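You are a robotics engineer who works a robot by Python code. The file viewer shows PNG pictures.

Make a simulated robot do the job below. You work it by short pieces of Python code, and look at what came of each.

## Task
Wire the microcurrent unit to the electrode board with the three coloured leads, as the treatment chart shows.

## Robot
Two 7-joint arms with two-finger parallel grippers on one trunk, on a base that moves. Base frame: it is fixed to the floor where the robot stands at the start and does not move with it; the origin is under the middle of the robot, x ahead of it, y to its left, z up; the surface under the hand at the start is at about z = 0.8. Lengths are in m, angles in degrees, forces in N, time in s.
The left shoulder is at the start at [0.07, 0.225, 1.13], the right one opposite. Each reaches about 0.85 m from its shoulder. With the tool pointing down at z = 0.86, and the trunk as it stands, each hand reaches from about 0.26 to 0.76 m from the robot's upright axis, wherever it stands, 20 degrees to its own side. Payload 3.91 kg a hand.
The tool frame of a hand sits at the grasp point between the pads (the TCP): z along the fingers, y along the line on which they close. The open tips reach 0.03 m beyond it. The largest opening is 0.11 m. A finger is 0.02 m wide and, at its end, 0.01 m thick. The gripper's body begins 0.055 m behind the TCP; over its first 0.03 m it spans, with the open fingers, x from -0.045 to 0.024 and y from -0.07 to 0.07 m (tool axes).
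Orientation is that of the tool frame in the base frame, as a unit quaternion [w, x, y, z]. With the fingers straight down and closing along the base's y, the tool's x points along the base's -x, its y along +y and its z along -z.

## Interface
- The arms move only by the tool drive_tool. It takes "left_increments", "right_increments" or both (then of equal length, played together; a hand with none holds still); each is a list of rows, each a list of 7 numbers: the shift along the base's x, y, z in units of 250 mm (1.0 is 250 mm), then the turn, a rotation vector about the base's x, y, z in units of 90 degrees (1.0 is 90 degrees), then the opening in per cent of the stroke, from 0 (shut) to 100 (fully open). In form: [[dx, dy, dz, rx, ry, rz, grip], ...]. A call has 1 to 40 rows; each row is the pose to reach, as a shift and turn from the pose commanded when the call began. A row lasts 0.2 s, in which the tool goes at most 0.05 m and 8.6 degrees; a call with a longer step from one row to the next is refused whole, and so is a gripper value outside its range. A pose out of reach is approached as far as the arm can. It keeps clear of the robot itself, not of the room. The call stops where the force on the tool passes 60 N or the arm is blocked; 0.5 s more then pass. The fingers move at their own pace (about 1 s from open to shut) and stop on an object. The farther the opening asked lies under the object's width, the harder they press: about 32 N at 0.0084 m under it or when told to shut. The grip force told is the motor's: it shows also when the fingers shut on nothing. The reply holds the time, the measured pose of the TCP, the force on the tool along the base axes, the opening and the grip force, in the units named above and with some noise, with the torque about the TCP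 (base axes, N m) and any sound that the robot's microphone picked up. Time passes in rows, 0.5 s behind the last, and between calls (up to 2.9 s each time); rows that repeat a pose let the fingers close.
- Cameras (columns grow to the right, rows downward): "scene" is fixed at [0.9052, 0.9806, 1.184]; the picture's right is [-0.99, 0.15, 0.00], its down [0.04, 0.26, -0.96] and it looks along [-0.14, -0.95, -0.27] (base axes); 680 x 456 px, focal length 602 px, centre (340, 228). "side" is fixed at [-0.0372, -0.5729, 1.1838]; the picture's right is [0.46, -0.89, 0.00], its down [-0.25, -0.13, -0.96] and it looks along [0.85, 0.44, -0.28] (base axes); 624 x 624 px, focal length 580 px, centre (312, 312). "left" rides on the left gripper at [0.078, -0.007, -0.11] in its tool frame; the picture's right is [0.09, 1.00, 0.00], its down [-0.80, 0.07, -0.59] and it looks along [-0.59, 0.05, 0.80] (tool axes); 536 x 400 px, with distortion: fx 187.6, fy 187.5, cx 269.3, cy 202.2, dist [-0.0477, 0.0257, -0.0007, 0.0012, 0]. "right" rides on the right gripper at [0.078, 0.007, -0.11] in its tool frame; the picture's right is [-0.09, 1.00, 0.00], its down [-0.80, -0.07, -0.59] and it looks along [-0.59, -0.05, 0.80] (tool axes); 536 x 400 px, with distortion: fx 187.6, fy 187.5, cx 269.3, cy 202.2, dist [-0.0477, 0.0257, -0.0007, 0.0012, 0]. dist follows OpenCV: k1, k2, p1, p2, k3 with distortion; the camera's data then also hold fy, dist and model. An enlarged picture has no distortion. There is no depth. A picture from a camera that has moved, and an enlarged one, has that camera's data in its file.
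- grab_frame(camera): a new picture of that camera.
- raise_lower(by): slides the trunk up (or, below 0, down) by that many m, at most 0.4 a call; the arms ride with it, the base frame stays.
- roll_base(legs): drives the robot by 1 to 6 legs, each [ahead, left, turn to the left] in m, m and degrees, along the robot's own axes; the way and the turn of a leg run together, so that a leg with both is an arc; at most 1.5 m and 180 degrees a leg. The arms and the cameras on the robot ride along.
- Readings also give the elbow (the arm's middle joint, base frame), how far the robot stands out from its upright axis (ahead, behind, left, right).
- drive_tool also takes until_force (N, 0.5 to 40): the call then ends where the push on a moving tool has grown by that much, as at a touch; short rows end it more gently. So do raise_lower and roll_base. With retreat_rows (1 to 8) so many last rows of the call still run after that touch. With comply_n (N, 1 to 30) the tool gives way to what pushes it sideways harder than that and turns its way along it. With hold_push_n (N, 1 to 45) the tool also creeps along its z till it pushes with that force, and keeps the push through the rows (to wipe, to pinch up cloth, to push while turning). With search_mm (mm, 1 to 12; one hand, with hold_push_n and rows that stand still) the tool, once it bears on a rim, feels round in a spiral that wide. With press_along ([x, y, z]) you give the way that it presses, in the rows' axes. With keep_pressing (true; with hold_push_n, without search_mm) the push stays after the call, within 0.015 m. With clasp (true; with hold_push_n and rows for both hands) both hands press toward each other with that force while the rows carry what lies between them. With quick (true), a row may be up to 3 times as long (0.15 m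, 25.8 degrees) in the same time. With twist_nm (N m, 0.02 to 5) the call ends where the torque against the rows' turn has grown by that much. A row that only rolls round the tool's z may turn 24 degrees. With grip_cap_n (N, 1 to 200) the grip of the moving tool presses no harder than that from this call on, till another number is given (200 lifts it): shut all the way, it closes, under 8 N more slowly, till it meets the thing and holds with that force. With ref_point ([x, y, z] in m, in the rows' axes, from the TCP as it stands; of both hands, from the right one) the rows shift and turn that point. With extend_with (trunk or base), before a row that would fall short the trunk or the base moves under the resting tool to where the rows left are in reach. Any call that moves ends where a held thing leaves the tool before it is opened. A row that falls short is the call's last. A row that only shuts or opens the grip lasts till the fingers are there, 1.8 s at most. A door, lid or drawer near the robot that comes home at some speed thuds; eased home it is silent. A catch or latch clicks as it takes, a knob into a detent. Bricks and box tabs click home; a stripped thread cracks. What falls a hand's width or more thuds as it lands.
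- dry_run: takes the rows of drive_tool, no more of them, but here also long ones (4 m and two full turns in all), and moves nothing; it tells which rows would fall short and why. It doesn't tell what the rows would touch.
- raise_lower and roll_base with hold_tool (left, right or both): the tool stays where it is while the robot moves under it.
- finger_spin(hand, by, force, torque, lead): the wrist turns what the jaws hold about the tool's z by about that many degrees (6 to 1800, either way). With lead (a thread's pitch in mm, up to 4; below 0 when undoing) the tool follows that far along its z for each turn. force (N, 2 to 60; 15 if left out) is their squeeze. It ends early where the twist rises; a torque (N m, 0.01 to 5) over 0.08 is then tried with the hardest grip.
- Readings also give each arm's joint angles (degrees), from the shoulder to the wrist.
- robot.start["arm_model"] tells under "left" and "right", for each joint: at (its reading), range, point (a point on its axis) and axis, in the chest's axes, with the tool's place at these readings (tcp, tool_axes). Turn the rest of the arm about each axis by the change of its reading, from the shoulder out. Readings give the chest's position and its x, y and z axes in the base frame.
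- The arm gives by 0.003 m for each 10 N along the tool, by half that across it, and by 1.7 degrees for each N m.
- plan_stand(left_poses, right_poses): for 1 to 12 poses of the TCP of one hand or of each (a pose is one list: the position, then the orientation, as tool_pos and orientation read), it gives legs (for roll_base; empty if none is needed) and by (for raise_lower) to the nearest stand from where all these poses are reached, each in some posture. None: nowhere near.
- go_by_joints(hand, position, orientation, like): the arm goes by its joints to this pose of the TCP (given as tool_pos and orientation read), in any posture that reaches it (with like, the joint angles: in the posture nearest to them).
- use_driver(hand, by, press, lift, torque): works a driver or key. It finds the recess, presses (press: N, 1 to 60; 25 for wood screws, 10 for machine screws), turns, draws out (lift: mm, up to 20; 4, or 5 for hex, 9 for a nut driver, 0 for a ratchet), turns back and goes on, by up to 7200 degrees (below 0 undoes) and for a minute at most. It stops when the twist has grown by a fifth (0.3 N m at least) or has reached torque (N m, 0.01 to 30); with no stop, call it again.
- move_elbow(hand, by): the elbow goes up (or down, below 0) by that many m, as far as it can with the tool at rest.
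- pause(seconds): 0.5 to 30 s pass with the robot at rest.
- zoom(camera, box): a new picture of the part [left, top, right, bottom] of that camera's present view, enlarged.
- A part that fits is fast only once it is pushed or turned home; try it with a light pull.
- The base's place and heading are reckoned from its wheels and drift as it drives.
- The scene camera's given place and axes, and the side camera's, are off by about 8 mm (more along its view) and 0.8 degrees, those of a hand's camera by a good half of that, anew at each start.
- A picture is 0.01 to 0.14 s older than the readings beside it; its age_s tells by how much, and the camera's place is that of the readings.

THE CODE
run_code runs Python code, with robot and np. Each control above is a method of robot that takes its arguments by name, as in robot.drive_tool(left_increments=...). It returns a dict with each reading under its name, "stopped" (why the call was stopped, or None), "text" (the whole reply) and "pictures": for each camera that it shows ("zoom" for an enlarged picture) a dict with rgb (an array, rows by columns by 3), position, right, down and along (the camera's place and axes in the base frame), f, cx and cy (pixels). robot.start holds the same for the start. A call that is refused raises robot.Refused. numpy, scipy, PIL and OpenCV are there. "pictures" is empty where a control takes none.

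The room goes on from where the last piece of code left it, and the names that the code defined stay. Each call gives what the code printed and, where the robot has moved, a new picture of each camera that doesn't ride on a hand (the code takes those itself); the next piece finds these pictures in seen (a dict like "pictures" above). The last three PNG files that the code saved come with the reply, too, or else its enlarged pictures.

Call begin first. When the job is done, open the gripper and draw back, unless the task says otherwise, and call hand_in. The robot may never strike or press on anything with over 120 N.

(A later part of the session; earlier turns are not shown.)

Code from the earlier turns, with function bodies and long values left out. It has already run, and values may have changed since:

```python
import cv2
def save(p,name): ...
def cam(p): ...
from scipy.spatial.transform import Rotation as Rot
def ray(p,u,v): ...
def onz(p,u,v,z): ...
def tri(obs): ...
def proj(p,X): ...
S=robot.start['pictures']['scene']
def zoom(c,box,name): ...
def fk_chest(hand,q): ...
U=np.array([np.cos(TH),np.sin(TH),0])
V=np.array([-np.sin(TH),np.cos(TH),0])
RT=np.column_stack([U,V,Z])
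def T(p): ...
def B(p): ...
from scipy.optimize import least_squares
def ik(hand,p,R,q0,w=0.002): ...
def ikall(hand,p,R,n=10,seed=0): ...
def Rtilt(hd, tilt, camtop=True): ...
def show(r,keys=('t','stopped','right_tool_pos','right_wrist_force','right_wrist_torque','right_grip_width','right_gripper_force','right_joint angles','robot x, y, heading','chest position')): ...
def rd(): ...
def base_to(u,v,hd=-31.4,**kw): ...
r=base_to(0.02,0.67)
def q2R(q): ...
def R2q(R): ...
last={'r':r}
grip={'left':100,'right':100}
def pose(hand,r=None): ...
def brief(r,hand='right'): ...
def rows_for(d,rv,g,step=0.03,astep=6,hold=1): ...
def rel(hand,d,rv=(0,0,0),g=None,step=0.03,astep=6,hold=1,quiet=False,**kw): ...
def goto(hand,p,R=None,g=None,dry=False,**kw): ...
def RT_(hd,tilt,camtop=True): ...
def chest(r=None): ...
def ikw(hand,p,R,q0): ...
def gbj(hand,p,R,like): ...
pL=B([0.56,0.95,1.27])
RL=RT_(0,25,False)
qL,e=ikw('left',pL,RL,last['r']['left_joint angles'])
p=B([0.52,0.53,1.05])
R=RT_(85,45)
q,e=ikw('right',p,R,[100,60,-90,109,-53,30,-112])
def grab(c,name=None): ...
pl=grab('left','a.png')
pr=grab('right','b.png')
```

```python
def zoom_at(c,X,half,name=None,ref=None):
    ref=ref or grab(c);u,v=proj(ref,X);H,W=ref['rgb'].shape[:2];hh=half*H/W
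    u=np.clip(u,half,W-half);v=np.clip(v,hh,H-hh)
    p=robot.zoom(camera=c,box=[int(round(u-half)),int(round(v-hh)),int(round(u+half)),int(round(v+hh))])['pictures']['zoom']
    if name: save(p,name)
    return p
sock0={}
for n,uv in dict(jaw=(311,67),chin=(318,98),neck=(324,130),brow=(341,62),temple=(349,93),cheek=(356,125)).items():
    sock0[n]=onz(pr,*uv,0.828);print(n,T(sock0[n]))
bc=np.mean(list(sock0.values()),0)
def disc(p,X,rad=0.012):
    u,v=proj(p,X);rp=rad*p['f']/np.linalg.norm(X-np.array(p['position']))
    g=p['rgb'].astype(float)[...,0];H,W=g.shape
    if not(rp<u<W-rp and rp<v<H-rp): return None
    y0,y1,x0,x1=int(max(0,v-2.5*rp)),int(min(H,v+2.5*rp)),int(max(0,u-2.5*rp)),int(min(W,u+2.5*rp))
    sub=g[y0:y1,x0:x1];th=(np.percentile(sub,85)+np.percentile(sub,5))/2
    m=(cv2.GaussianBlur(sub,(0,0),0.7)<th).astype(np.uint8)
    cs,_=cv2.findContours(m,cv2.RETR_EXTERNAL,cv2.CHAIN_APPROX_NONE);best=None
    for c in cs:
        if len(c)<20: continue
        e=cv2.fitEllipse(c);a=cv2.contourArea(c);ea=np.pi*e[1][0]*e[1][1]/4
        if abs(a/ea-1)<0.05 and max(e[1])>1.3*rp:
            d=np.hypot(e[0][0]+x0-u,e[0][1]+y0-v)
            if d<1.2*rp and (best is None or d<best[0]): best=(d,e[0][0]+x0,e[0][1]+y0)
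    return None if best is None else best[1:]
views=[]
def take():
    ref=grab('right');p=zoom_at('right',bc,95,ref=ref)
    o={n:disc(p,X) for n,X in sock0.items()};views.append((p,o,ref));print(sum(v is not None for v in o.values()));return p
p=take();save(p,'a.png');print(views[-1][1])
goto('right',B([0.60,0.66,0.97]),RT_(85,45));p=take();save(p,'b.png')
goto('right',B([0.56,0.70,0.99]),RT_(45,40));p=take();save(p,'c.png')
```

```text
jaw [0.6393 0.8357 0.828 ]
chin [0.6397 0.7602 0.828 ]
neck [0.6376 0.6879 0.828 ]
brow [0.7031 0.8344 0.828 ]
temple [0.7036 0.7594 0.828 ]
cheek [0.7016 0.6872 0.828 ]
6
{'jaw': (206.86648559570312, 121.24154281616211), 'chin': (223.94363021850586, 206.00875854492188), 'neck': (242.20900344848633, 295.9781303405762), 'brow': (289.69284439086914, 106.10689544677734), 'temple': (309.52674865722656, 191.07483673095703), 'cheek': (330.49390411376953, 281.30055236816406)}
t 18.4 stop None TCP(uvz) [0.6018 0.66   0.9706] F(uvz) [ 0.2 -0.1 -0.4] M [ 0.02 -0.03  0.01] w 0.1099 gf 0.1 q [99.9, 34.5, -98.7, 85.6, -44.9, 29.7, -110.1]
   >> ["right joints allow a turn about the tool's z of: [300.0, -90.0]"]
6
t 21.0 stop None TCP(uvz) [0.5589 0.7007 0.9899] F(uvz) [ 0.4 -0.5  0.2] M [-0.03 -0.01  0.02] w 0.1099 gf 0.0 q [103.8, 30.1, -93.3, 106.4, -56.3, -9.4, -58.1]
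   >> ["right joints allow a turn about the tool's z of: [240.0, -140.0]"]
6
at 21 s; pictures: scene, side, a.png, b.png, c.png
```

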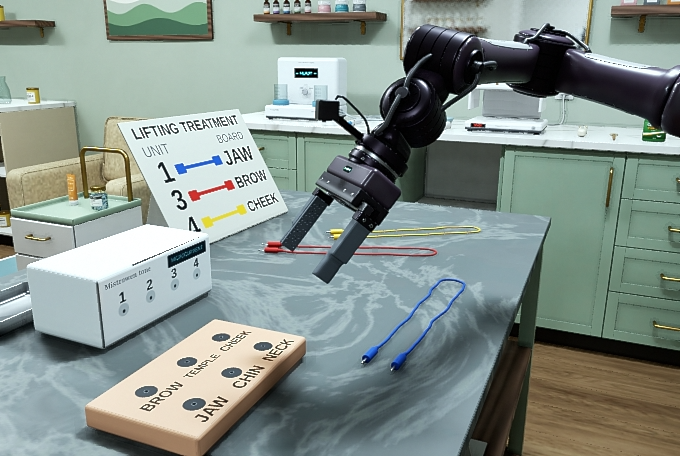

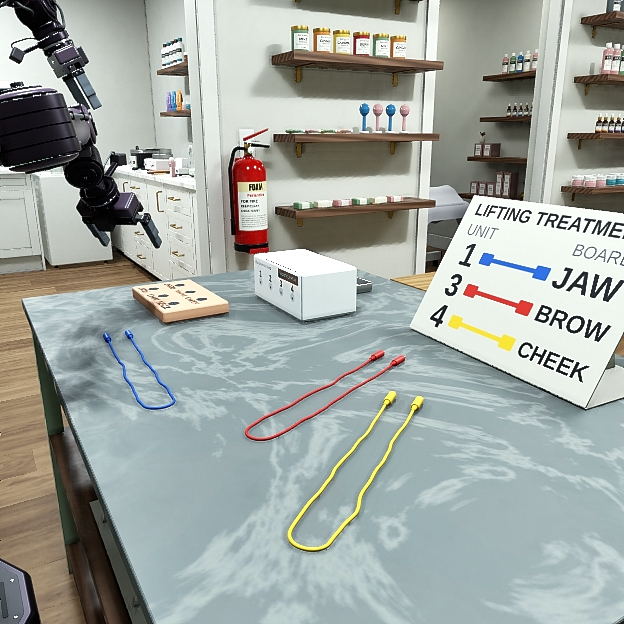

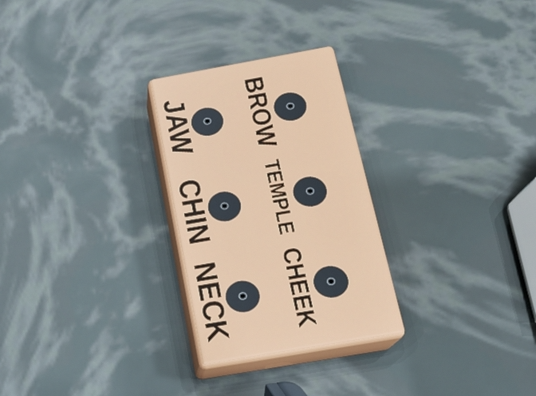

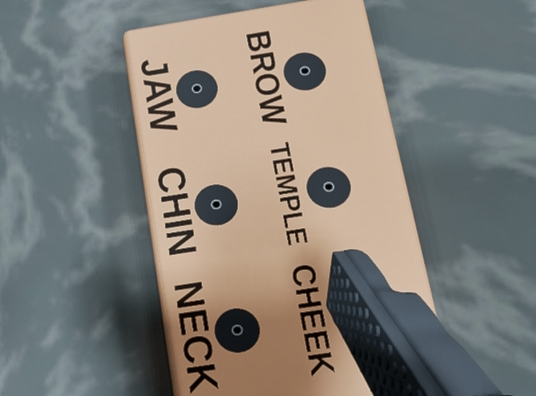

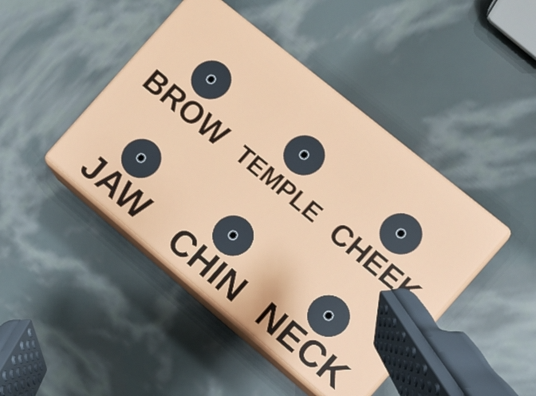

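```python
def rollR(R,deg): return R@Rot.from_euler('z',deg,degrees=True).as_matrix()
goto('right',B([0.56,0.72,0.97]),RT_(15,55));take()
goto('right',B([0.58,0.72,1.0]),RT_(30,30));take()
R0_=RT_(35,35)
goto('right',B([0.57,0.70,0.98]),rollR(R0_,70),astep=8);take()
goto('right',B([0.60,0.72,0.97]),rollR(R0_,130),astep=8);take()
goto('right',B([0.62,0.74,0.95]),rollR(RT_(35,30),179),astep=8);save(take(),'a.png')
goto('right',B([0.66,0.72,0.93]),rollR(RT_(70,25),179),astep=8);save(take(),'b.png')
def corr(p,dl):
    A=np.column_stack([p['right'],p['down'],p['along']]);A2=A@Rot.from_rotvec(dl[3:]).as_matrix()
    q=dict(p);q['position']=np.array(p['position'])+A@dl[:3];q['right'],q['down'],q['along']=A2.T;return q
names=list(sock0)
def res(x):
    out=[]
    for p,o,_ in views:
        q=corr(p,x[:6])
        for i,n in enumerate(names):
            if o[n] is not None:
                X=x[6+3*i:9+3*i];out+=list((proj(q,X)-np.array(o[n])-0.5)/q['f']*np.linalg.norm(X-q['position'])*1000)
    return np.r_[out,x[:3]/0.004*0.5,x[3:6]/0.007*0.5]
s=least_squares(res,np.r_[np.zeros(6),np.concatenate([sock0[n] for n in names])])
DL=s.x[:6];print(DL[:3]*1000,np.degrees(DL[3:]),'rms mm',np.sqrt(np.mean(s.fun**2)))
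print(np.sqrt(np.diag(np.linalg.inv(s.jac.T@s.jac)))[:9]*1000)
for i,n in enumerate(names): print(n,T(s.x[6+3*i:9+3*i]))
print(np.round(s.fun,1))
```

```text
t 22.9 stop None TCP(uvz) [0.5586 0.7176 0.9699] F(uvz) [ 0.8 -0.2 -0.2] M [-0.01  0.03  0.  ] w 0.1099 gf 0.0 q [100.3, 16.2, -97.0, 109.0, -67.9, -45.9, -18.1]
   >> ["right joints allow a turn about the tool's z of: [360.0, -180.0]"]
6
t 24.4 stop None TCP(uvz) [0.5803 0.7221 1.    ] F(uvz) [-0.2 -0.1  0.2] M [0.   0.04 0.02] w 0.1099 gf 0.2 q [104.5, 14.6, -89.1, 89.4, -73.6, -7.6, -44.6]
   >> ["right joints allow a turn about the tool's z of: [220.0, -160.0]"]
6
t 26.8 stop None TCP(uvz) [0.5701 0.7006 0.9816] F(uvz) [ 0.7  0.6 -0.9] M [0.02 0.05 0.03] w 0.1099 gf 0.0 q [96.0, 23.4, -83.1, 99.2, -71.3, -15.8, 18.4]
   >> ["right joints allow a turn about the tool's z of: [160.0, -220.0]"]
6
t 28.9 stop None TCP(uvz) [0.6    0.7193 0.9699] F(uvz) [-0.2  0.3 -0.9] M [ 0.01 -0.01  0.  ] w 0.1099 gf 0.0 q [89.4, 17.9, -77.4, 89.1, -72.6, -20.5, 70.2]
   >> ["right joints allow a turn about the tool's z of: [110.0, -280.0]"]
5
t 30.7 stop None TCP(uvz) [0.6211 0.7419 0.9489] F(uvz) [0.1 0.6 0.7] M [-0.01 -0.01 -0.03] w 0.1099 gf 0.0 q [88.2, 9.7, -77.0, 75.6, -74.8, -19.7, 114.2]
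   >> ["right joints allow a turn about the tool's z of: [60.0, -330.0]"]
6
t 32.4 stop None TCP(uvz) [0.6596 0.7181 0.9298] F(uvz) [ 0.   0.9 -0.1] M [-0.02 -0.   -0.02] w 0.1099 gf 0.0 q [93.0, 5.2, -85.7, 50.6, -72.2, 9.8, 66.4]
   >> ["right joints allow a turn about the tool's z of: [120.0, -290.0]"]
5
[-3.4237  1.8383 -8.7806] [0.1316 0.4909 0.4921] rms mm 0.7640128557386546
[0.8596 0.9012 1.2332 2.8163 3.2403 2.9234 0.9154 0.6768 1.1244]
jaw [0.6448 0.8383 0.8297]
chin [0.644  0.7635 0.8291]
neck [0.6426 0.6881 0.8293]
brow [0.7099 0.8373 0.8298]
temple [0.7091 0.7624 0.8293]
cheek [0.7094 0.6872 0.8281]
[ 0.1 -0.1  0.6  0.1  0.5  0.1 -0.1  0.2  0.2  0.2  1.5  0.5  0.   0.2
  0.5  0.4  0.6  0.5 -0.1  0.3  0.3  0.4 -5.4 -1.1  0.3 -1.   0.6 -1.1
  0.7 -0.9  0.1 -1.   0.3 -1.1  0.9 -1.9  0.1  0.8  0.3  0.6  0.4  0.5
 -0.2  0.7 -0.2  0.6 -0.2  0.  -0.1  0.7 -0.   0.3 -0.1  0.7 -0.1  0.8
 -0.1  0.7  0.1 -0.4 -0.6  0.4 -0.1  0.4  0.4  0.8 -1.1  0.4 -0.5  0.3
 -0.1 -0.6 -0.4 -0.   0.2  0.1 -0.8 -0.1 -0.3 -0.  -0.4 -0.5  0.1  0.5
  0.7  0.4  0.8  0.2 -0.4  0.2 -0.   0.4 -0.3  0.5 -0.  -1.   0.7 -0.7
 -0.1 -0.8  0.5 -0.7  0.  -0.8 -0.4  0.2 -1.1  0.2  0.6  0.6]
at 32 s; pictures: scene, side, a.png, b.png
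```

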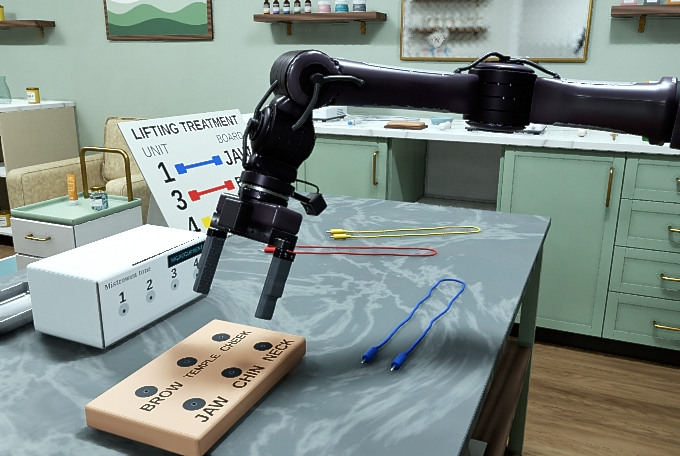

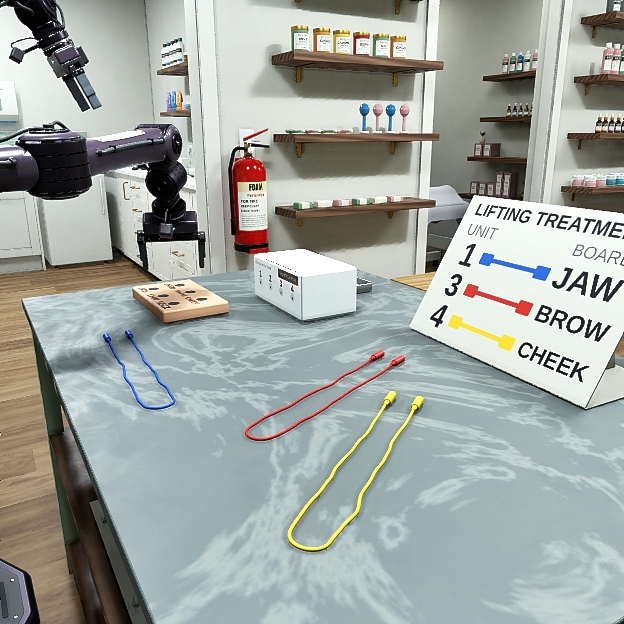

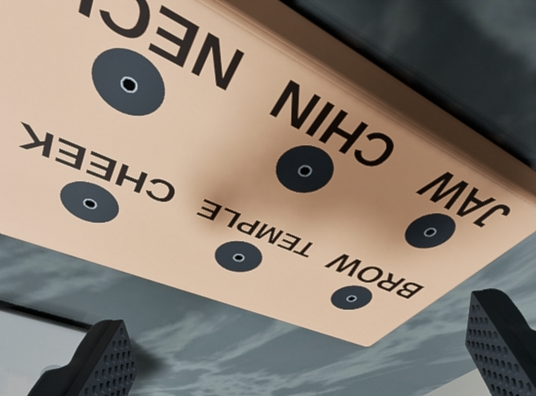

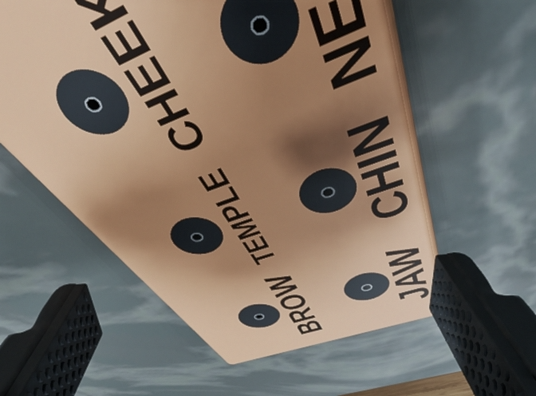

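```python
views[1][1]['cheek']=None;views[2][1]['cheek']=None
s=least_squares(res,s.x,loss='soft_l1',f_scale=0.7)
DL=s.x[:6];print(DL[:3]*1000,np.degrees(DL[3:]),'rms mm',np.sqrt(np.mean(s.fun**2)))
SK={n:s.x[6+3*i:9+3*i] for i,n in enumerate(names)}
for n in names: print(n,T(SK[n]))
# roll back (negative about tool z) in two parts
goto('right',B([0.58,0.66,0.98]),rollR(RT_(75,35),90),astep=8)
goto('right',B([0.51,0.58,0.93]),RT_(88,45),astep=8,g=33)
def C(p): return corr(p,DL)
ref=grab('right','a.png')
zb1=C(zoom_at('right',B([0.505,0.61,0.807]),45,'b.png',C(ref)))
```

```text
[ -2.41     2.3208 -10.3643] [0.0658 0.3649 0.3345] rms mm 0.4746660379020206
jaw [0.6444 0.8385 0.8298]
chin [0.6437 0.7633 0.8294]
neck [0.6426 0.6877 0.8294]
brow [0.7097 0.8375 0.8301]
temple [0.7091 0.7624 0.8296]
cheek [0.7086 0.687  0.8291]
t 35.1 stop None TCP(uvz) [0.5795 0.6589 0.9807] F(uvz) [ 0.1  0.6 -0.7] M [-0.01  0.    0.  ] w 0.1099 gf 0.1 q [99.5, 33.4, -91.3, 91.8, -58.6, 16.3, -9.4]
   >> ["right joints allow a turn about the tool's z of: [190.0, -190.0]"]
t 38.7 stop None TCP(uvz) [0.5104 0.5808 0.9302] F(uvz) [ 0.1 -0.8 -0.3] M [-0.01  0.03  0.02] w 0.036 gf 0.0 q [105.7, 55.0, -110.6, 108.5, -38.7, 29.2, -112.6]
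   >> ["right joints allow a turn about the tool's z of: [300.0, -70.0]"]
at 39 s; pictures: scene, side, a.png, b.png
```

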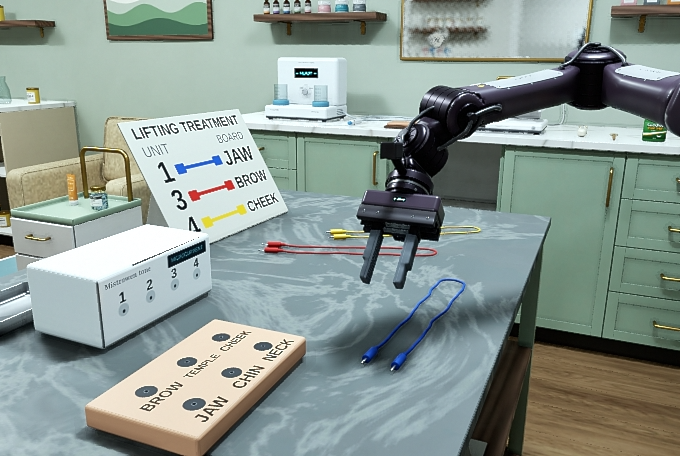

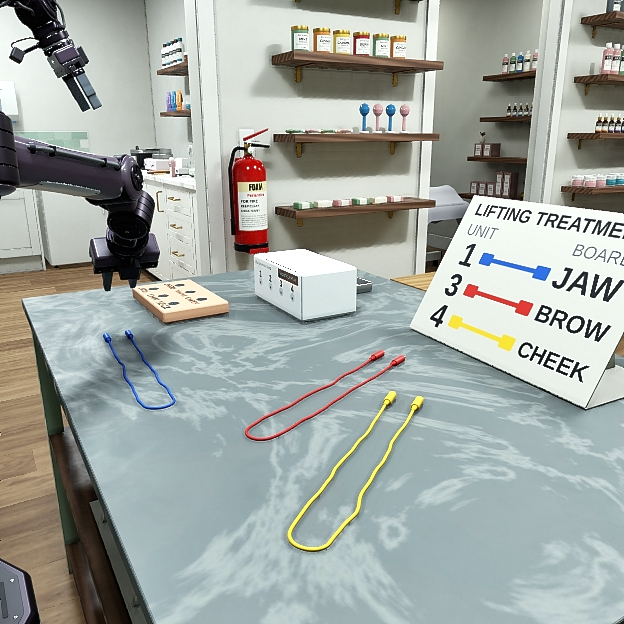

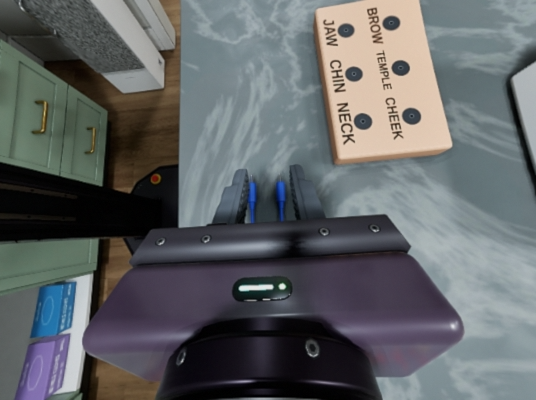

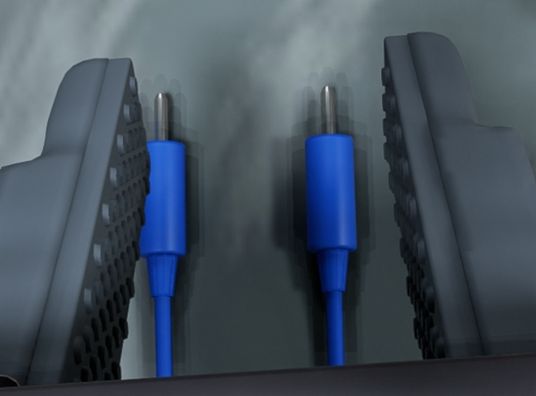

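```python
def tool_cam(p,r=None):
    # picture's camera expressed in the tool frame
    P,R=pose('right',r);q=dict(p);q['position']=R.T@(np.array(p['position'])-P)
    for k in ('right','down','along'): q[k]=R.T@np.array(p[k])
    return q
tc=tool_cam(zb1);print(tc['position'],tc['along'])
for x in (0.01,0.007,-0.01):
    print(x,proj(tc,[x,-0.018,0.03]),proj(tc,[x,0.018,0.03]))
for uv in [(131,58),(385,37)]:
    o,d=ray(tc,*uv);print('at z=.03',o+d*(0.03-o[2])/d[2])
for n,uv in dict(tip=(328,86),front=(329,138),rear=(332,249),boot=(334,291),fl=(305,140),fr=(353,138),tip2=(162,93),front2=(164,144),rear2=(163,254)).items(): print(n,T(onz(zb1,*uv,0.807)))
```

```text
[ 0.0832  0.0038 -0.1192] [-0.5942 -0.0447  0.8031]
0.01 [151.6343  62.8303] [393.2361  41.9335]
0.007 [154.6135  80.7961] [393.6258  60.3016]
-0.01 [170.3569 175.7348] [395.6836 157.3018]
at z=.03 [ 0.0111 -0.0209  0.03  ]
at z=.03 [0.0109 0.0168 0.03  ]
tip [0.5224 0.6369 0.807 ]
front [0.5212 0.6236 0.807 ]
rear [0.5188 0.5958 0.807 ]
boot [0.5182 0.5855 0.807 ]
fl [0.5152 0.6238 0.807 ]
fr [0.5271 0.6229 0.807 ]
tip2 [0.4808 0.6401 0.807 ]
front2 [0.4801 0.6269 0.807 ]
rear2 [0.4774 0.5992 0.807 ]
at 39 s; pictures: none, as the robot has not moved
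```

```python
rel('right',[0,0,0],g=0,hold=2)
z=C(robot.zoom(camera='right',box=[224,155,314,222])['pictures']['zoom']);save(z,'a.png');tc=tool_cam(z)
for x,zz in [(0.01,0.03),(0.01,0.0),(0.01,-0.03)]: print(proj(tc,[x,0,zz]))
r=robot.raise_lower(by=-0.06);last['r']=r;brief(r)
goto('right',B([0.42,0.62,0.85]),RT_(88,45))
r=rel('right',[0,0,-0.03],step=0.002,hold=0,until_force=3)
zs=zoom_at('scene',pose('right')[0]+[0,0,-0.015],55,'b.png',S)
print(r['text'])
rel('right',[0,0,0.04])
```

```text
t 40.1 stop None TCP(uvz) [0.5109 0.581  0.9298] F(uvz) [-0.3 -0.2  0.1] M [-0.01  0.04 -0.02] w 0.0 gf 25.0 q [105.6, 54.9, -110.6, 108.3, -38.7, 29.2, -112.6]
   >> ["right joints allow a turn about the tool's z of: [300.0, -70.0]"]
[270.5376  71.7748]
[272.5593 176.8221]
[275.4298 325.9742]
t 41.4 stop None TCP(uvz) [0.511  0.5805 0.8709] F(uvz) [ 0.3 -0.3 -0.7] M [0.02 0.03 0.  ] w 0.0 gf 24.9 q [104.7, 54.9, -110.1, 108.2, -38.8, 28.7, -113.0]
t 42.7 stop None TCP(uvz) [0.4177 0.6212 0.8492] F(uvz) [ 0.4 -0.1 -0.7] M [ 0.02  0.01 -0.05] w 0.0 gf 25.0 q [100.6, 59.1, -109.2, 126.6, -36.1, 13.7, -107.2]
   >> ["right joints allow a turn about the tool's z of: [280.0, -70.0]"]
t 45.8 stop stopped in row 13 (right hand): the force on the tool changed by as much as was asked; the commanded pose now lies on the row's line, as far along as the tool got TCP(uvz) [0.419  0.6193 0.8275] F(uvz) [0.1 0.3 0.6] M [0.   0.05 0.  ] w 0.0 gf 25.3 q [98.0, 58.5, -110.3, 125.3, -34.6, 12.4, -109.8]
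   >> ["right joints allow a turn about the tool's z of: [290.0, -60.0]", "stopped in row 13 (right hand): the force on the tool changed by as much as was asked; the commanded pose now lies on the row's line, as far along as the tool got"]
t: 45.8
left_tool_pos: [0.9743, 0.524, 1.2112]
left_orientation: [0.207, 0.264, 0.94, -0.061]
left_wrist_force: [-0.4, 0.4, 0.3]
left_wrist_torque: [0.0, 0.0, 0.01]
left_grip_width: 0.1103
left_gripper_force: 0.0
left_joint angles: [162.8, 30.3, -136.7, 76.3, -84.0, 42.6, 121.3]
left_elbow: [0.6967, 0.7821, 1.3206]
right_tool_pos: [0.6803, 0.3103, 0.8275]
right_orientation: [-0.179, 0.813, 0.44, 0.337]
right_wrist_force: [0.2, 0.2, 0.6]
right_wrist_torque: [0.03, 0.04, 0.0]
right_grip_width: 0.0
right_gripper_force: 25.3
right_joint angles: [98.0, 58.5, -110.3, 125.3, -34.6, 12.4, -109.8]
right_elbow: [0.3265, 0.027, 1.0885]
right joints allow a turn about the tool's z of: [290.0, -60.0]
trunk travel left (down, up): [-0.566, 0.374]
robot x, y, heading: [0.3654, 0.5549, -31.6]
stands out: [0.556, 0.265, 0.445, 0.542]
chest position: [0.3711, 0.5537, 1.0697]
chest axes: [[0.8524, -0.5229, -0.0036], [0.5229, 0.8524, 0.0], [0.003, -0.0019, 1.0]]
stopped in row 13 (right hand): the force on the tool changed by as much as was asked; the commanded pose now lies on the row's line, as far along as the tool got
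t 46.7 stop None TCP(uvz) [0.4191 0.6207 0.8684] F(uvz) [0.4 0.3 0.1] M [0.   0.01 0.01] w 0.0 gf 24.7 q [102.1, 60.0, -106.5, 127.4, -38.5, 15.6, -105.2]
   >> ["right joints allow a turn about the tool's z of: [280.0, -70.0]"]
at 47 s; pictures: scene, side, a.png, b.png
```

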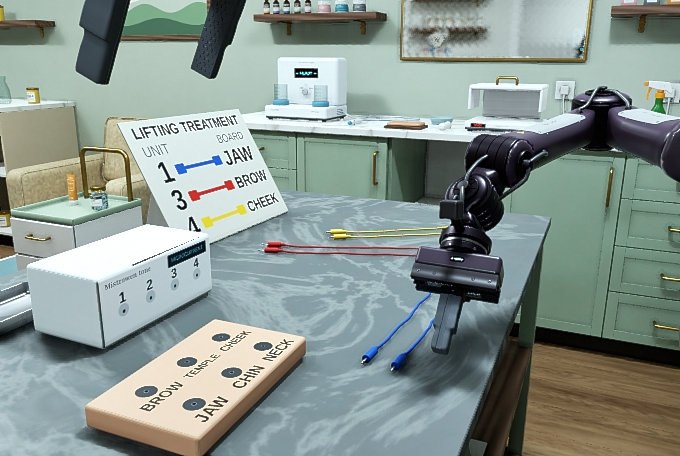

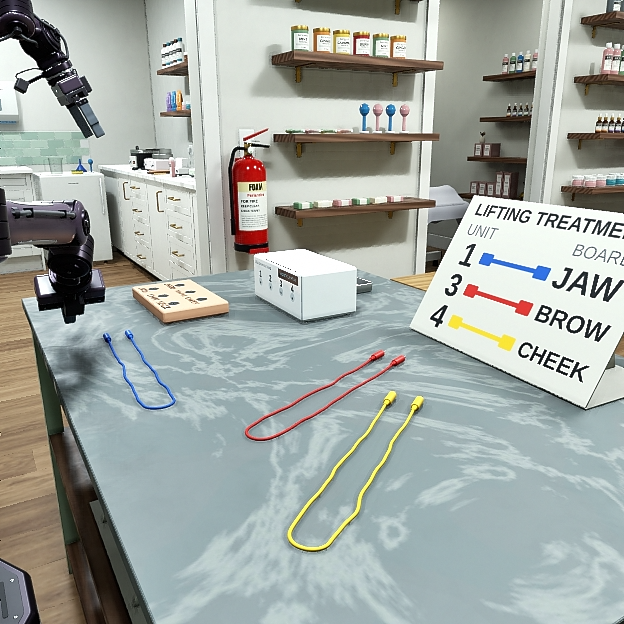

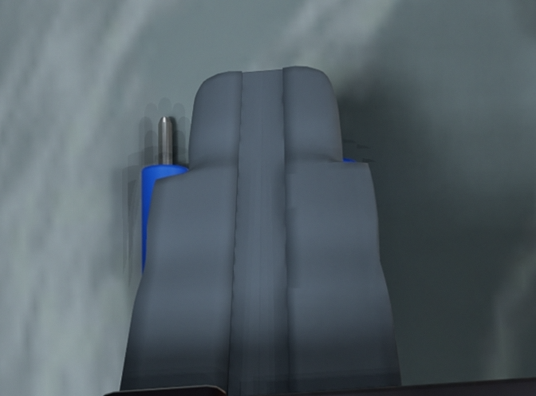

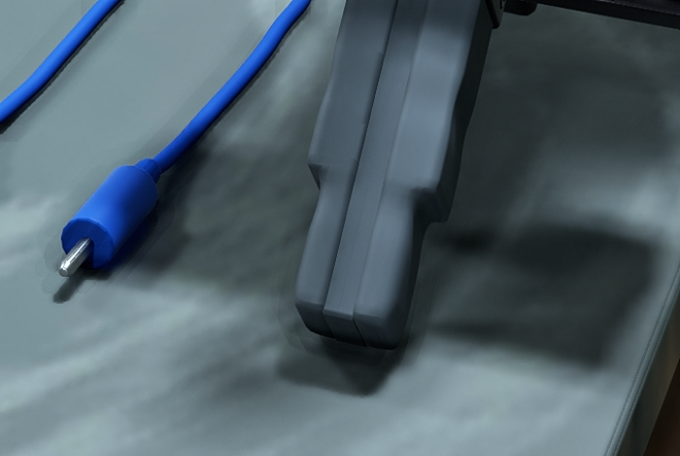

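```python
# nominal (uncorrected) tool-frame cameras for the finger observations
def uncorr(q,dl):
    A2=np.column_stack([q['right'],q['down'],q['along']]);A=A2@Rot.from_rotvec(dl[3:]).as_matrix().T
    p=dict(q);p['position']=np.array(q['position'])-A@dl[:3];p['right'],p['down'],p['along']=A.T;return p
tn=uncorr(tc,DL);print(tn['position'],tn['right'],tn['down'],tn['along'])
def nomtool(p):
    q=dict(tn)
    for k in ('f','cx','cy'): q[k]=p[k]
    q.pop('fy',None);return q
fobs=[(nomtool(z),(262,70),0,0),(nomtool(zb1),(131,58),-1,0.036),(nomtool(zb1),(385,37),1,0.036),(nomtool(views[-1][0]),(86,284),-1,0.1099),(nomtool(views[-1][0]),(436,253),1,0.1099)]
def res2(x):
    out=list(res(x[:24]))
    for p,uv,sg,w in fobs:
        q=corr(p,x[:6]);X=np.array([x[24],sg*(w/2+x[25]),x[26]])
        out+=list((proj(q,X)-np.array(uv)-0.5)/q['f']*165*2)
    q=corr(fobs[0][0],x[:6])
    for uv in [(262,177),(259.5,326)]:
        o,d=ray(q,*uv);X=o+d*(0.01-o[0])/d[0];out.append(X[1]*1000*2)
    out+=[(x[24]-0.01)*700,(x[26]-0.03)*700]
    return np.array(out)
s2=least_squares(res2,np.r_[s.x,0.01,0.001,0.03],loss='soft_l1',f_scale=0.7)
DL=s2.x[:6];print(DL[:3]*1000,np.degrees(DL[3:]),'rms',np.sqrt(np.mean(s2.fun**2)),s2.x[24:],np.round(s2.fun[-14:],1))
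SK={n:s2.x[6+3*i:9+3*i] for i,n in enumerate(names)}
for n in names: print(n,T(SK[n]))
goto('right',B([0.52,0.595,0.875]),RT_(86,45),g=30)
ref=grab('right')
zb1=C(zoom_at('right',B([0.52,0.615,0.806]),45,'a.png',C(ref)))
```

```text
[ 0.0776  0.0071 -0.11  ] [-0.087   0.9962  0.0006] [-0.8013 -0.0696 -0.5941] [-0.5918 -0.0522  0.8043]
[ -0.4856   3.0207 -10.8719] [0.1478 0.0316 0.2855] rms 0.5115439172515691 [0.0101 0.001  0.0293] [ 0.5  0.2 -0.1 -0.   0.4 -0.2  0.3 -0.5 -0.1  0.4 -0.4 -0.8  0.  -0.5]
jaw [0.6443 0.8387 0.8299]
chin [0.6434 0.7633 0.8296]
neck [0.6425 0.6876 0.8292]
brow [0.7097 0.8376 0.83  ]
temple [0.709  0.7623 0.8296]
cheek [0.7084 0.6868 0.8291]
t 48.0 stop None TCP(uvz) [0.52   0.5944 0.8747] F(uvz) [-0.1  0.2 -0.9] M [ 0.04 -0.    0.02] w 0.0328 gf 0.0 q [102.7, 52.7, -106.9, 107.1, -39.6, 26.3, -110.6]
   >> ["right joints allow a turn about the tool's z of: [290.0, -70.0]"]
at 48 s; pictures: scene, side, a.png
```

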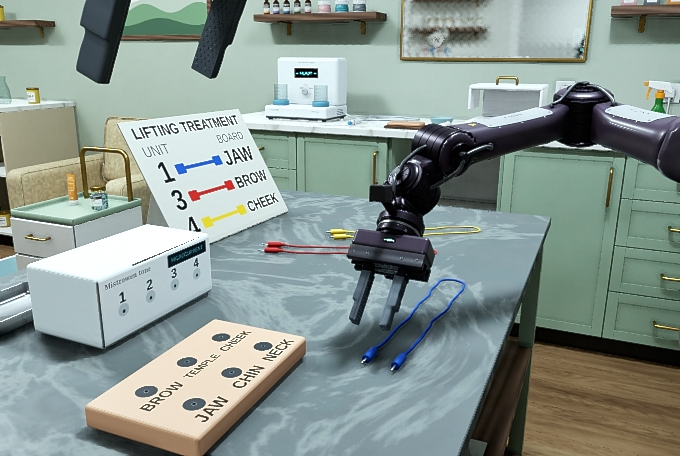

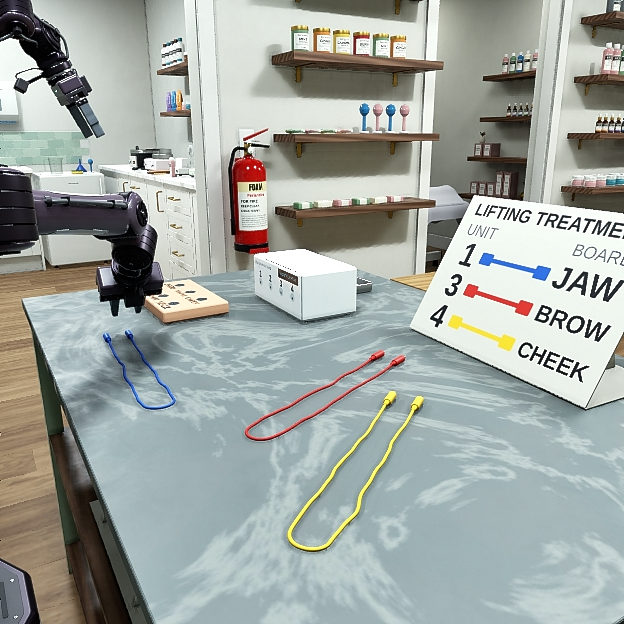

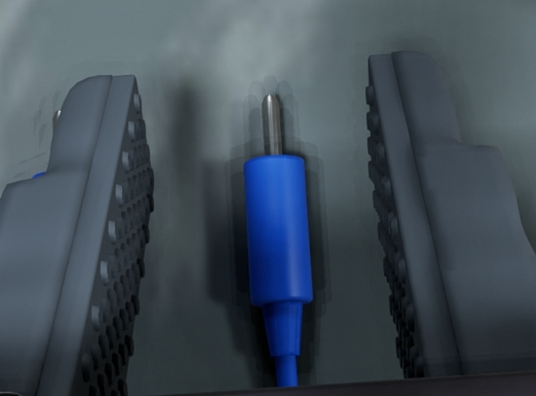

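```python
def plug_on_table(p,tip,front,rear,zz=0.806):
    t,f,b=[onz(p,*uv,zz) for uv in (tip,front,rear)]
    a=t-b;a/=np.linalg.norm(a);hd=np.degrees(np.arctan2(a@V,a@U))
    print('tip',T(t),'front',T(f),'rear',T(b),'hd',round(hd,1),'len',np.linalg.norm(t-f),np.linalg.norm(f-b))
    m=(t+b)/2;f=m+a*((f-m)@a)
    return f,a,hd
def grasp_pose(f,a,hd,tilt=45,clear=0.0035,ztab=0.800):
    t=np.radians(tilt)
    ahead=0.03*np.sin(t)+0.01*np.cos(t);down=0.03*np.cos(t)+0.01*np.sin(t)
    p=f-a*(ahead+clear);p[2]=ztab+down
    return p,RT_(hd,tilt)
f,a,hd=plug_on_table(zb1,(271,94),(274.5,161),(281.5,301))
pg,Rg=grasp_pose(f,a,hd);print(T(pg))
goto('right',pg+[0,0,0.008],Rg,step=0.015)
p0,_=pose('right')
rel('right',np.r_[(pg-p0)[:2],-0.012],step=0.002,hold=0,until_force=3)
ref=grab('right')
zb2=C(zoom_at('right',f-0.01*a,45,'a.png',C(ref)))
zs=zoom_at('scene',f-0.01*a,55,'b.png',S)
```

```text
tip [0.5228 0.6357 0.806 ] front [0.5217 0.6222 0.806 ] rear [0.5192 0.5946 0.806 ] hd 85.0 len 0.013626848451662123 0.027664224349203112
[0.5189 0.5905 0.8283]
t 49.1 stop None TCP(uvz) [0.52   0.5893 0.8354] F(uvz) [-0.6  0.4  0.5] M [-0.01 -0.03  0.  ] w 0.0328 gf 0.1 q [98.3, 53.0, -108.6, 106.5, -36.5, 23.1, -113.0]
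   >> ["right joints allow a turn about the tool's z of: [300.0, -70.0]"]
t 50.9 stop stopped in row 7 (right hand): the force on the tool changed by as much as was asked; the commanded pose now lies on the row's line, as far along as the tool got TCP(uvz) [0.5187 0.591  0.8283] F(uvz) [-0.3 -0.2  0.4] M [-0.02 -0.    0.  ] w 0.0328 gf 0.0 q [97.4, 52.8, -108.8, 106.4, -36.0, 22.6, -113.5]
   >> ["right joints allow a turn about the tool's z of: [300.0, -70.0]", "stopped in row 7 (right hand): the force on the tool changed by as much as was asked; the commanded pose now lies on the row's line, as far along as the tool got"]
at 51 s; pictures: scene, side, a.png, b.png
```

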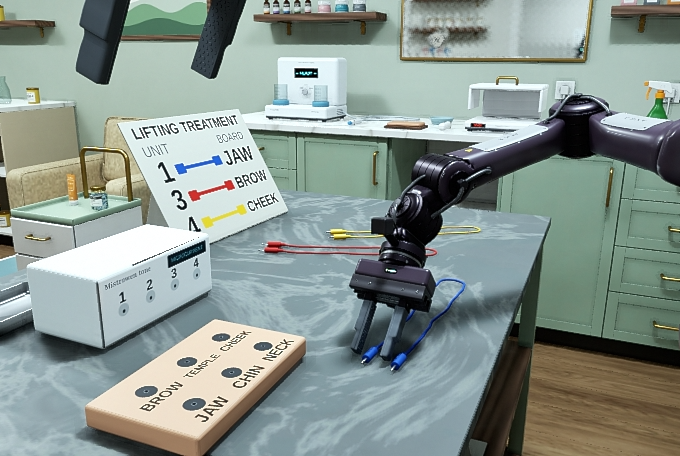

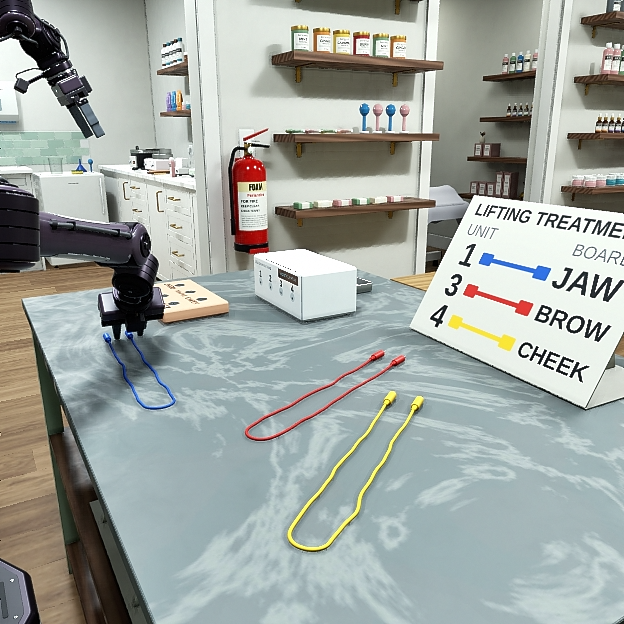

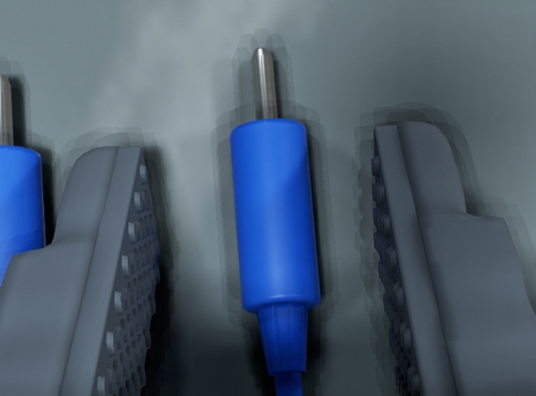

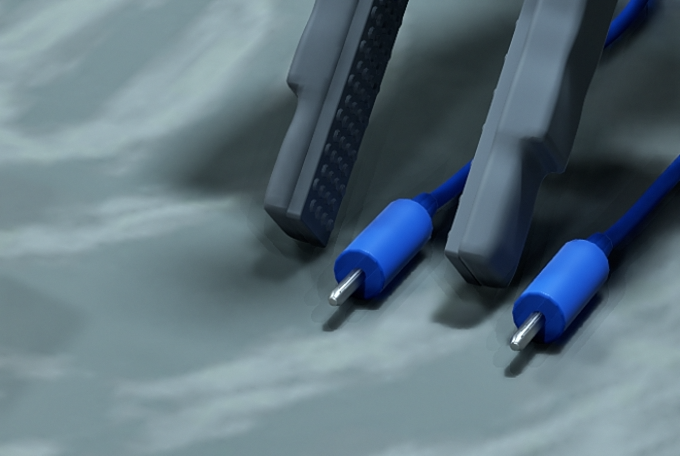

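```python
def in_tool(X):
    P,R=pose('right');return R.T@(X-P)
f,a,hd=plug_on_table(zb2,(261,47),(268,127),(281,301))
P,R=pose('right');print('front in tool',in_tool(f),'axis',R.T@a)
lat=(f-0.017*a-P)@R[:,1];print(lat)
rel('right',R[:,1]*lat+[0,0,0.0003],hold=0)
rel('right',[0,0,0],g=18,hold=0)
rel('right',[0,0,0],g=0,hold=2)
def handzoom(name=None,box=(224,152,314,219)):
    p=C(robot.zoom(camera='right',box=list(box))['pictures']['zoom'])
    if name: save(p,name)
    return p
h1=handzoom('a.png')
rel('right',[0,0,0.06],step=0.012)
h2=handzoom('b.png')
zs=zoom_at('scene',f-0.01*a+[0,0,0.06],55,'c.png',S)
```

```text
tip [0.5233 0.6369 0.806 ] front [0.5224 0.6236 0.806 ] rear [0.52   0.5959 0.806 ] hd 85.3 len 0.013280685014352034 0.0278292917570562
front in tool [0.0076 0.0007 0.039 ] axis [ 0.7089 -0.0075  0.7053]
0.000845319615058668
t 51.5 stop None TCP(uvz) [0.5197 0.5925 0.8286] F(uvz) [-0.4  0.1 -0.3] M [-0.03  0.02 -0.03] w 0.0328 gf 0.0 q [97.4, 52.6, -108.8, 106.1, -36.0, 22.6, -113.4]
   >> ["right joints allow a turn about the tool's z of: [300.0, -70.0]"]
t 52.2 stop None TCP(uvz) [0.5198 0.5921 0.8274] F(uvz) [-0.7  0.7  0. ] M [ 0.02 -0.01 -0.01] w 0.0201 gf 0.1 q [97.2, 52.8, -108.8, 106.3, -35.6, 22.4, -113.8]
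   >> ["right joints allow a turn about the tool's z of: [300.0, -70.0]"]
t 53.2 stop None TCP(uvz) [0.5185 0.5916 0.8268] F(uvz) [ 0.7 -0.  -0.3] M [ 0.   -0.02  0.01] w 0.0103 gf 32.5 q [97.2, 52.8, -108.8, 106.4, -35.6, 22.3, -113.7]
   >> ["right joints allow a turn about the tool's z of: [300.0, -70.0]"]
t 54.6 stop None TCP(uvz) [0.5192 0.5906 0.8887] F(uvz) [ 0.9 -0.   0.1] M [-0.03  0.02  0.03] w 0.0103 gf 32.0 q [103.0, 54.4, -104.6, 108.5, -41.5, 26.0, -109.4]
   >> ["right joints allow a turn about the tool's z of: [290.0, -80.0]"]
at 55 s; pictures: scene, side, a.png, b.png, c.png
```

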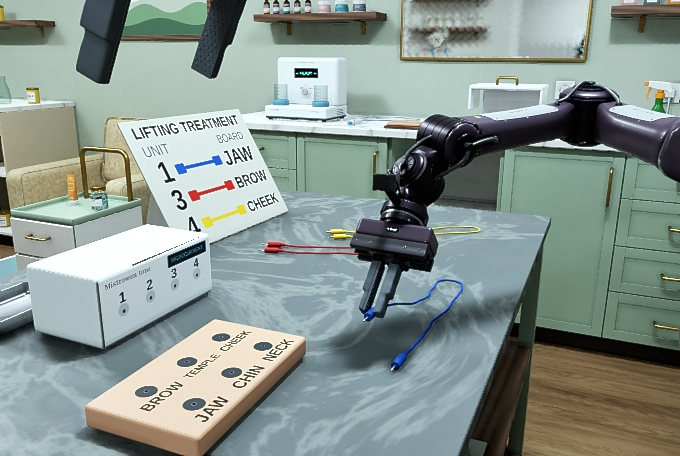

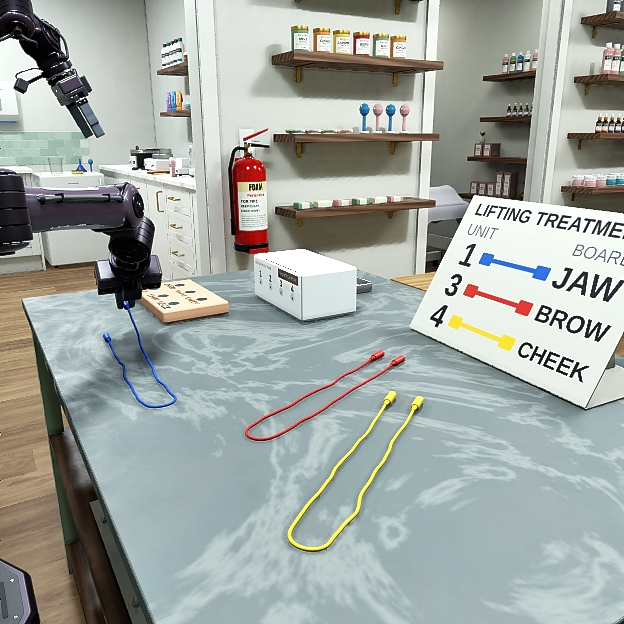

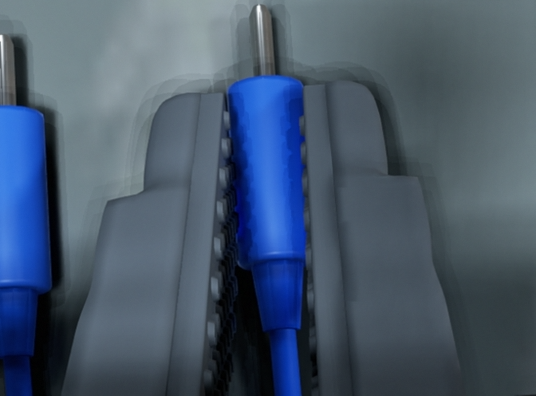

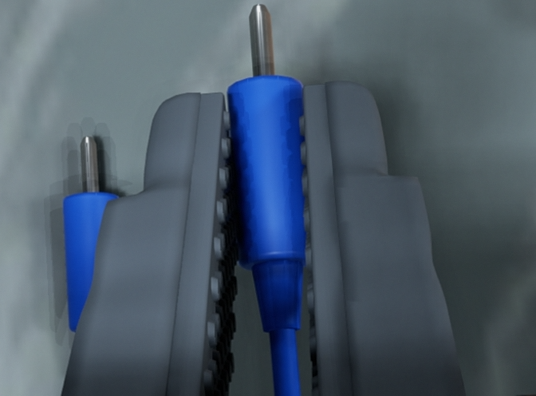

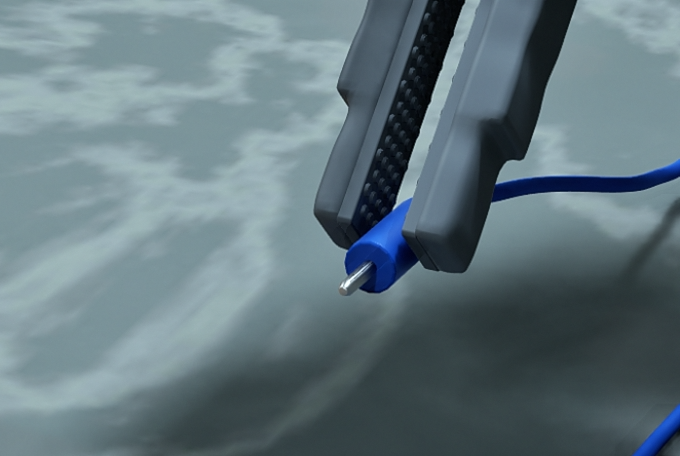

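```python
def tip_in_tool(p,uv,up=-0.0222):
    tc=tool_cam(p);o,d=ray(tc,*uv);n=np.array([1,0,-1])/np.sqrt(2)
    return o+d*(up-o@n)/(d@n)
TIP=tip_in_tool(h2,(260,4));print(TIP,tip_in_tool(h2,(265.5,82)),tip_in_tool(h2,(273,258)))
goto('right',B([0.62,0.55,0.92]),RT_(40,45),step=0.02)
goto('right',B([0.72,0.545,0.90]),RT_(0,45),step=0.02)
r=base_to(0.04,0.82);last['r']=r;brief(r)
pr=grab('right','a.png');pl=grab('left','b.png')
```

```text
[ 0.0165 -0.0011  0.0479] [ 0.0074 -0.0011  0.0388] [-0.0125 -0.0018  0.0189]
t 56.5 stop None TCP(uvz) [0.6205 0.5505 0.9205] F(uvz) [-1.  -0.9 -0.1] M [ 0.03 -0.01  0.02] w 0.0103 gf 32.4 q [104.7, 52.2, -100.8, 106.1, -44.9, -3.0, -74.6]
   >> ["right joints allow a turn about the tool's z of: [260.0, -110.0]"]
t 58.5 stop None TCP(uvz) [0.7192 0.5461 0.9007] F(uvz) [-0.7  0.3  0.1] M [ 0.    0.   -0.02] w 0.0103 gf 31.9 q [101.4, 29.1, -101.0, 83.1, -57.6, -25.5, -40.7]
   >> ["right joints allow a turn about the tool's z of: [360.0, -160.0]"]
base [0.0424 0.8251 0.    ] -31.9 None
t 60.9 stop None TCP(uvz) [0.7368 0.705  0.9   ] F(uvz) [-0.6 -0.6 -0.2] M [ 0.01 -0.05  0.02] w 0.0103 gf 32.1 q [101.3, 29.1, -101.0, 83.0, -57.4, -25.4, -40.9]
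at 61 s; pictures: scene, side, a.png, b.png
```

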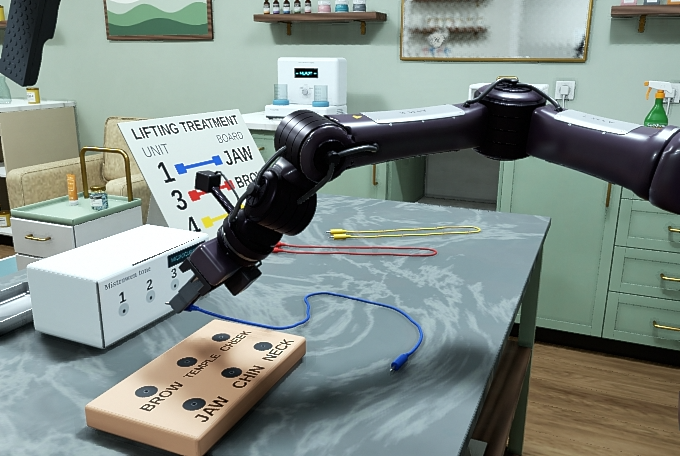

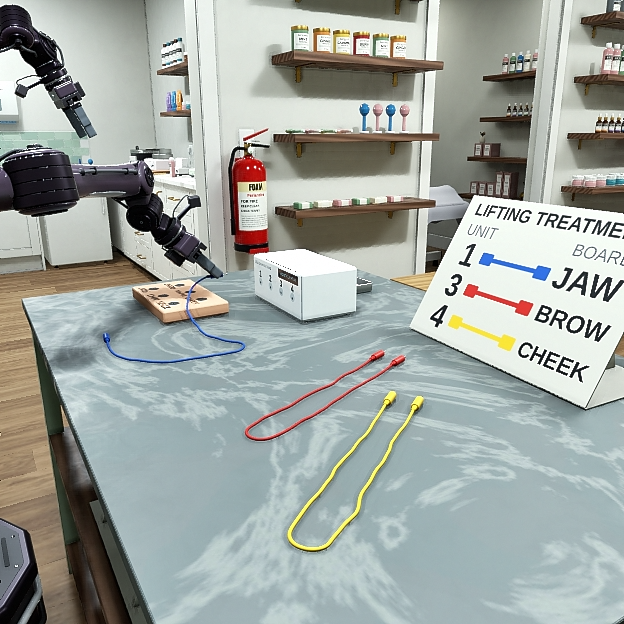

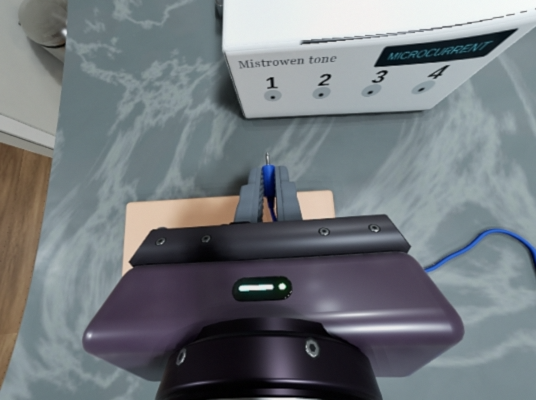

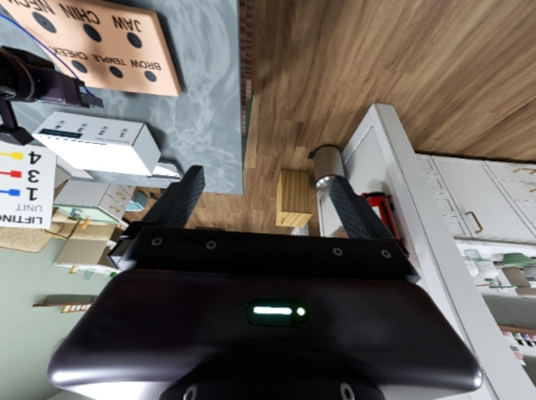

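```python
def onu(p,u,v,uu):
    o,d=ray(p,u,v);return o+d*(uu-o@U)/(d@U)
US={i+1:onu(C(pr),*uv,0.858) for i,uv in enumerate([(273,97),(322,95),(372,93),(422,90)])}
for k in US: print(k,T(US[k]))
def hole(p,X,rad=0.008):
    u,v=proj(p,X);rp=rad*p['f']/np.linalg.norm(X-np.array(p['position']))
    g=p['rgb'].astype(float).mean(2);H,W=g.shape
    if not(8<u<W-8 and 8<v<H-8): return None
    g=cv2.GaussianBlur(g,(0,0),0.8)
    y0,y1,x0,x1=int(max(0,v-2*rp)),int(min(H,v+2*rp)),int(max(0,u-2*rp)),int(min(W,u+2*rp))
    sub=g[y0:y1,x0:x1];th=(np.percentile(sub,40)+sub.min())/2
    n,lab,st,cen=cv2.connectedComponentsWithStats((sub<th).astype(np.uint8));best=None
    for i in range(1,n):
        d=np.hypot(cen[i][0]+x0-u,cen[i][1]+y0-v)
        if st[i,4]>=4 and max(st[i,2],st[i,3])<rp*0.9 and d<rp*1.2 and (best is None or d<best[0]): best=(d,cen[i][0]+x0+0.5,cen[i][1]+y0+0.5)
    return None if best is None else best[1:]
uviews=[]
def utake(name=None):
    ref=C(grab('right'));p=C(zoom_at('right',(US[1]+US[4])/2,110,name,ref))
    o={k:hole(p,US[k]) for k in US};uviews.append((p,o));print({k:(np.round(v,1) if v else None) for k,v in o.items()})
utake('a.png')
goto('right',B([0.70,0.64,0.895]),RT_(0,58));utake('b.png')
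goto('right',B([0.76,0.68,0.875]),RT_(0,45));utake('c.png')
for k in US:
    ob=[(p,*o[k]) for p,o in uviews if o[k]]
    if len(ob)>1: X,e=tri(ob);print(k,T(X),e)
```

```text
1 [0.858  0.6968 0.8526]
2 [0.858  0.6406 0.848 ]
3 [0.858  0.5821 0.8435]
4 [0.858  0.5237 0.84  ]
{1: array([ 88.8, 208.8]), 2: array([203. , 202.3]), 3: None, 4: None}
t 62.1 stop None TCP(uvz) [0.6997 0.6373 0.8939] F(uvz) [ 0.3  0.5 -0.2] M [ 0.   -0.02  0.01] w 0.0103 gf 32.0 q [100.8, 48.2, -106.7, 103.7, -40.1, -39.9, -48.9]
   >> ["right joints allow a turn about the tool's z of: [360.0, -150.0]"]
{1: array([116.5, 210.1]), 2: array([212.6, 203.8]), 3: array([311.8, 197.2]), 4: array([414.4, 190.5])}
t 63.2 stop None TCP(uvz) [0.7579 0.6815 0.8739] F(uvz) [-0.3 -0.2 -0.1] M [ 0.01 -0.01  0.03] w 0.0103 gf 32.2 q [98.1, 29.9, -101.9, 78.2, -51.8, -24.5, -47.2]
   >> ["right joints allow a turn about the tool's z of: [360.0, -150.0]"]
{1: array([ 63.4, 209.1]), 2: array([194. , 201.9]), 3: array([329.4, 194.2]), 4: None}
1 [0.8626 0.697  0.8459] [0.0001, 0.0004, 0.0003]
2 [0.8591 0.6414 0.8466] [0.0001, 0.0006, 0.0005]
3 [0.8551 0.5864 0.8477] [0.0007, 0.0007]
at 63 s; pictures: scene, side, a.png, b.png, c.png
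```

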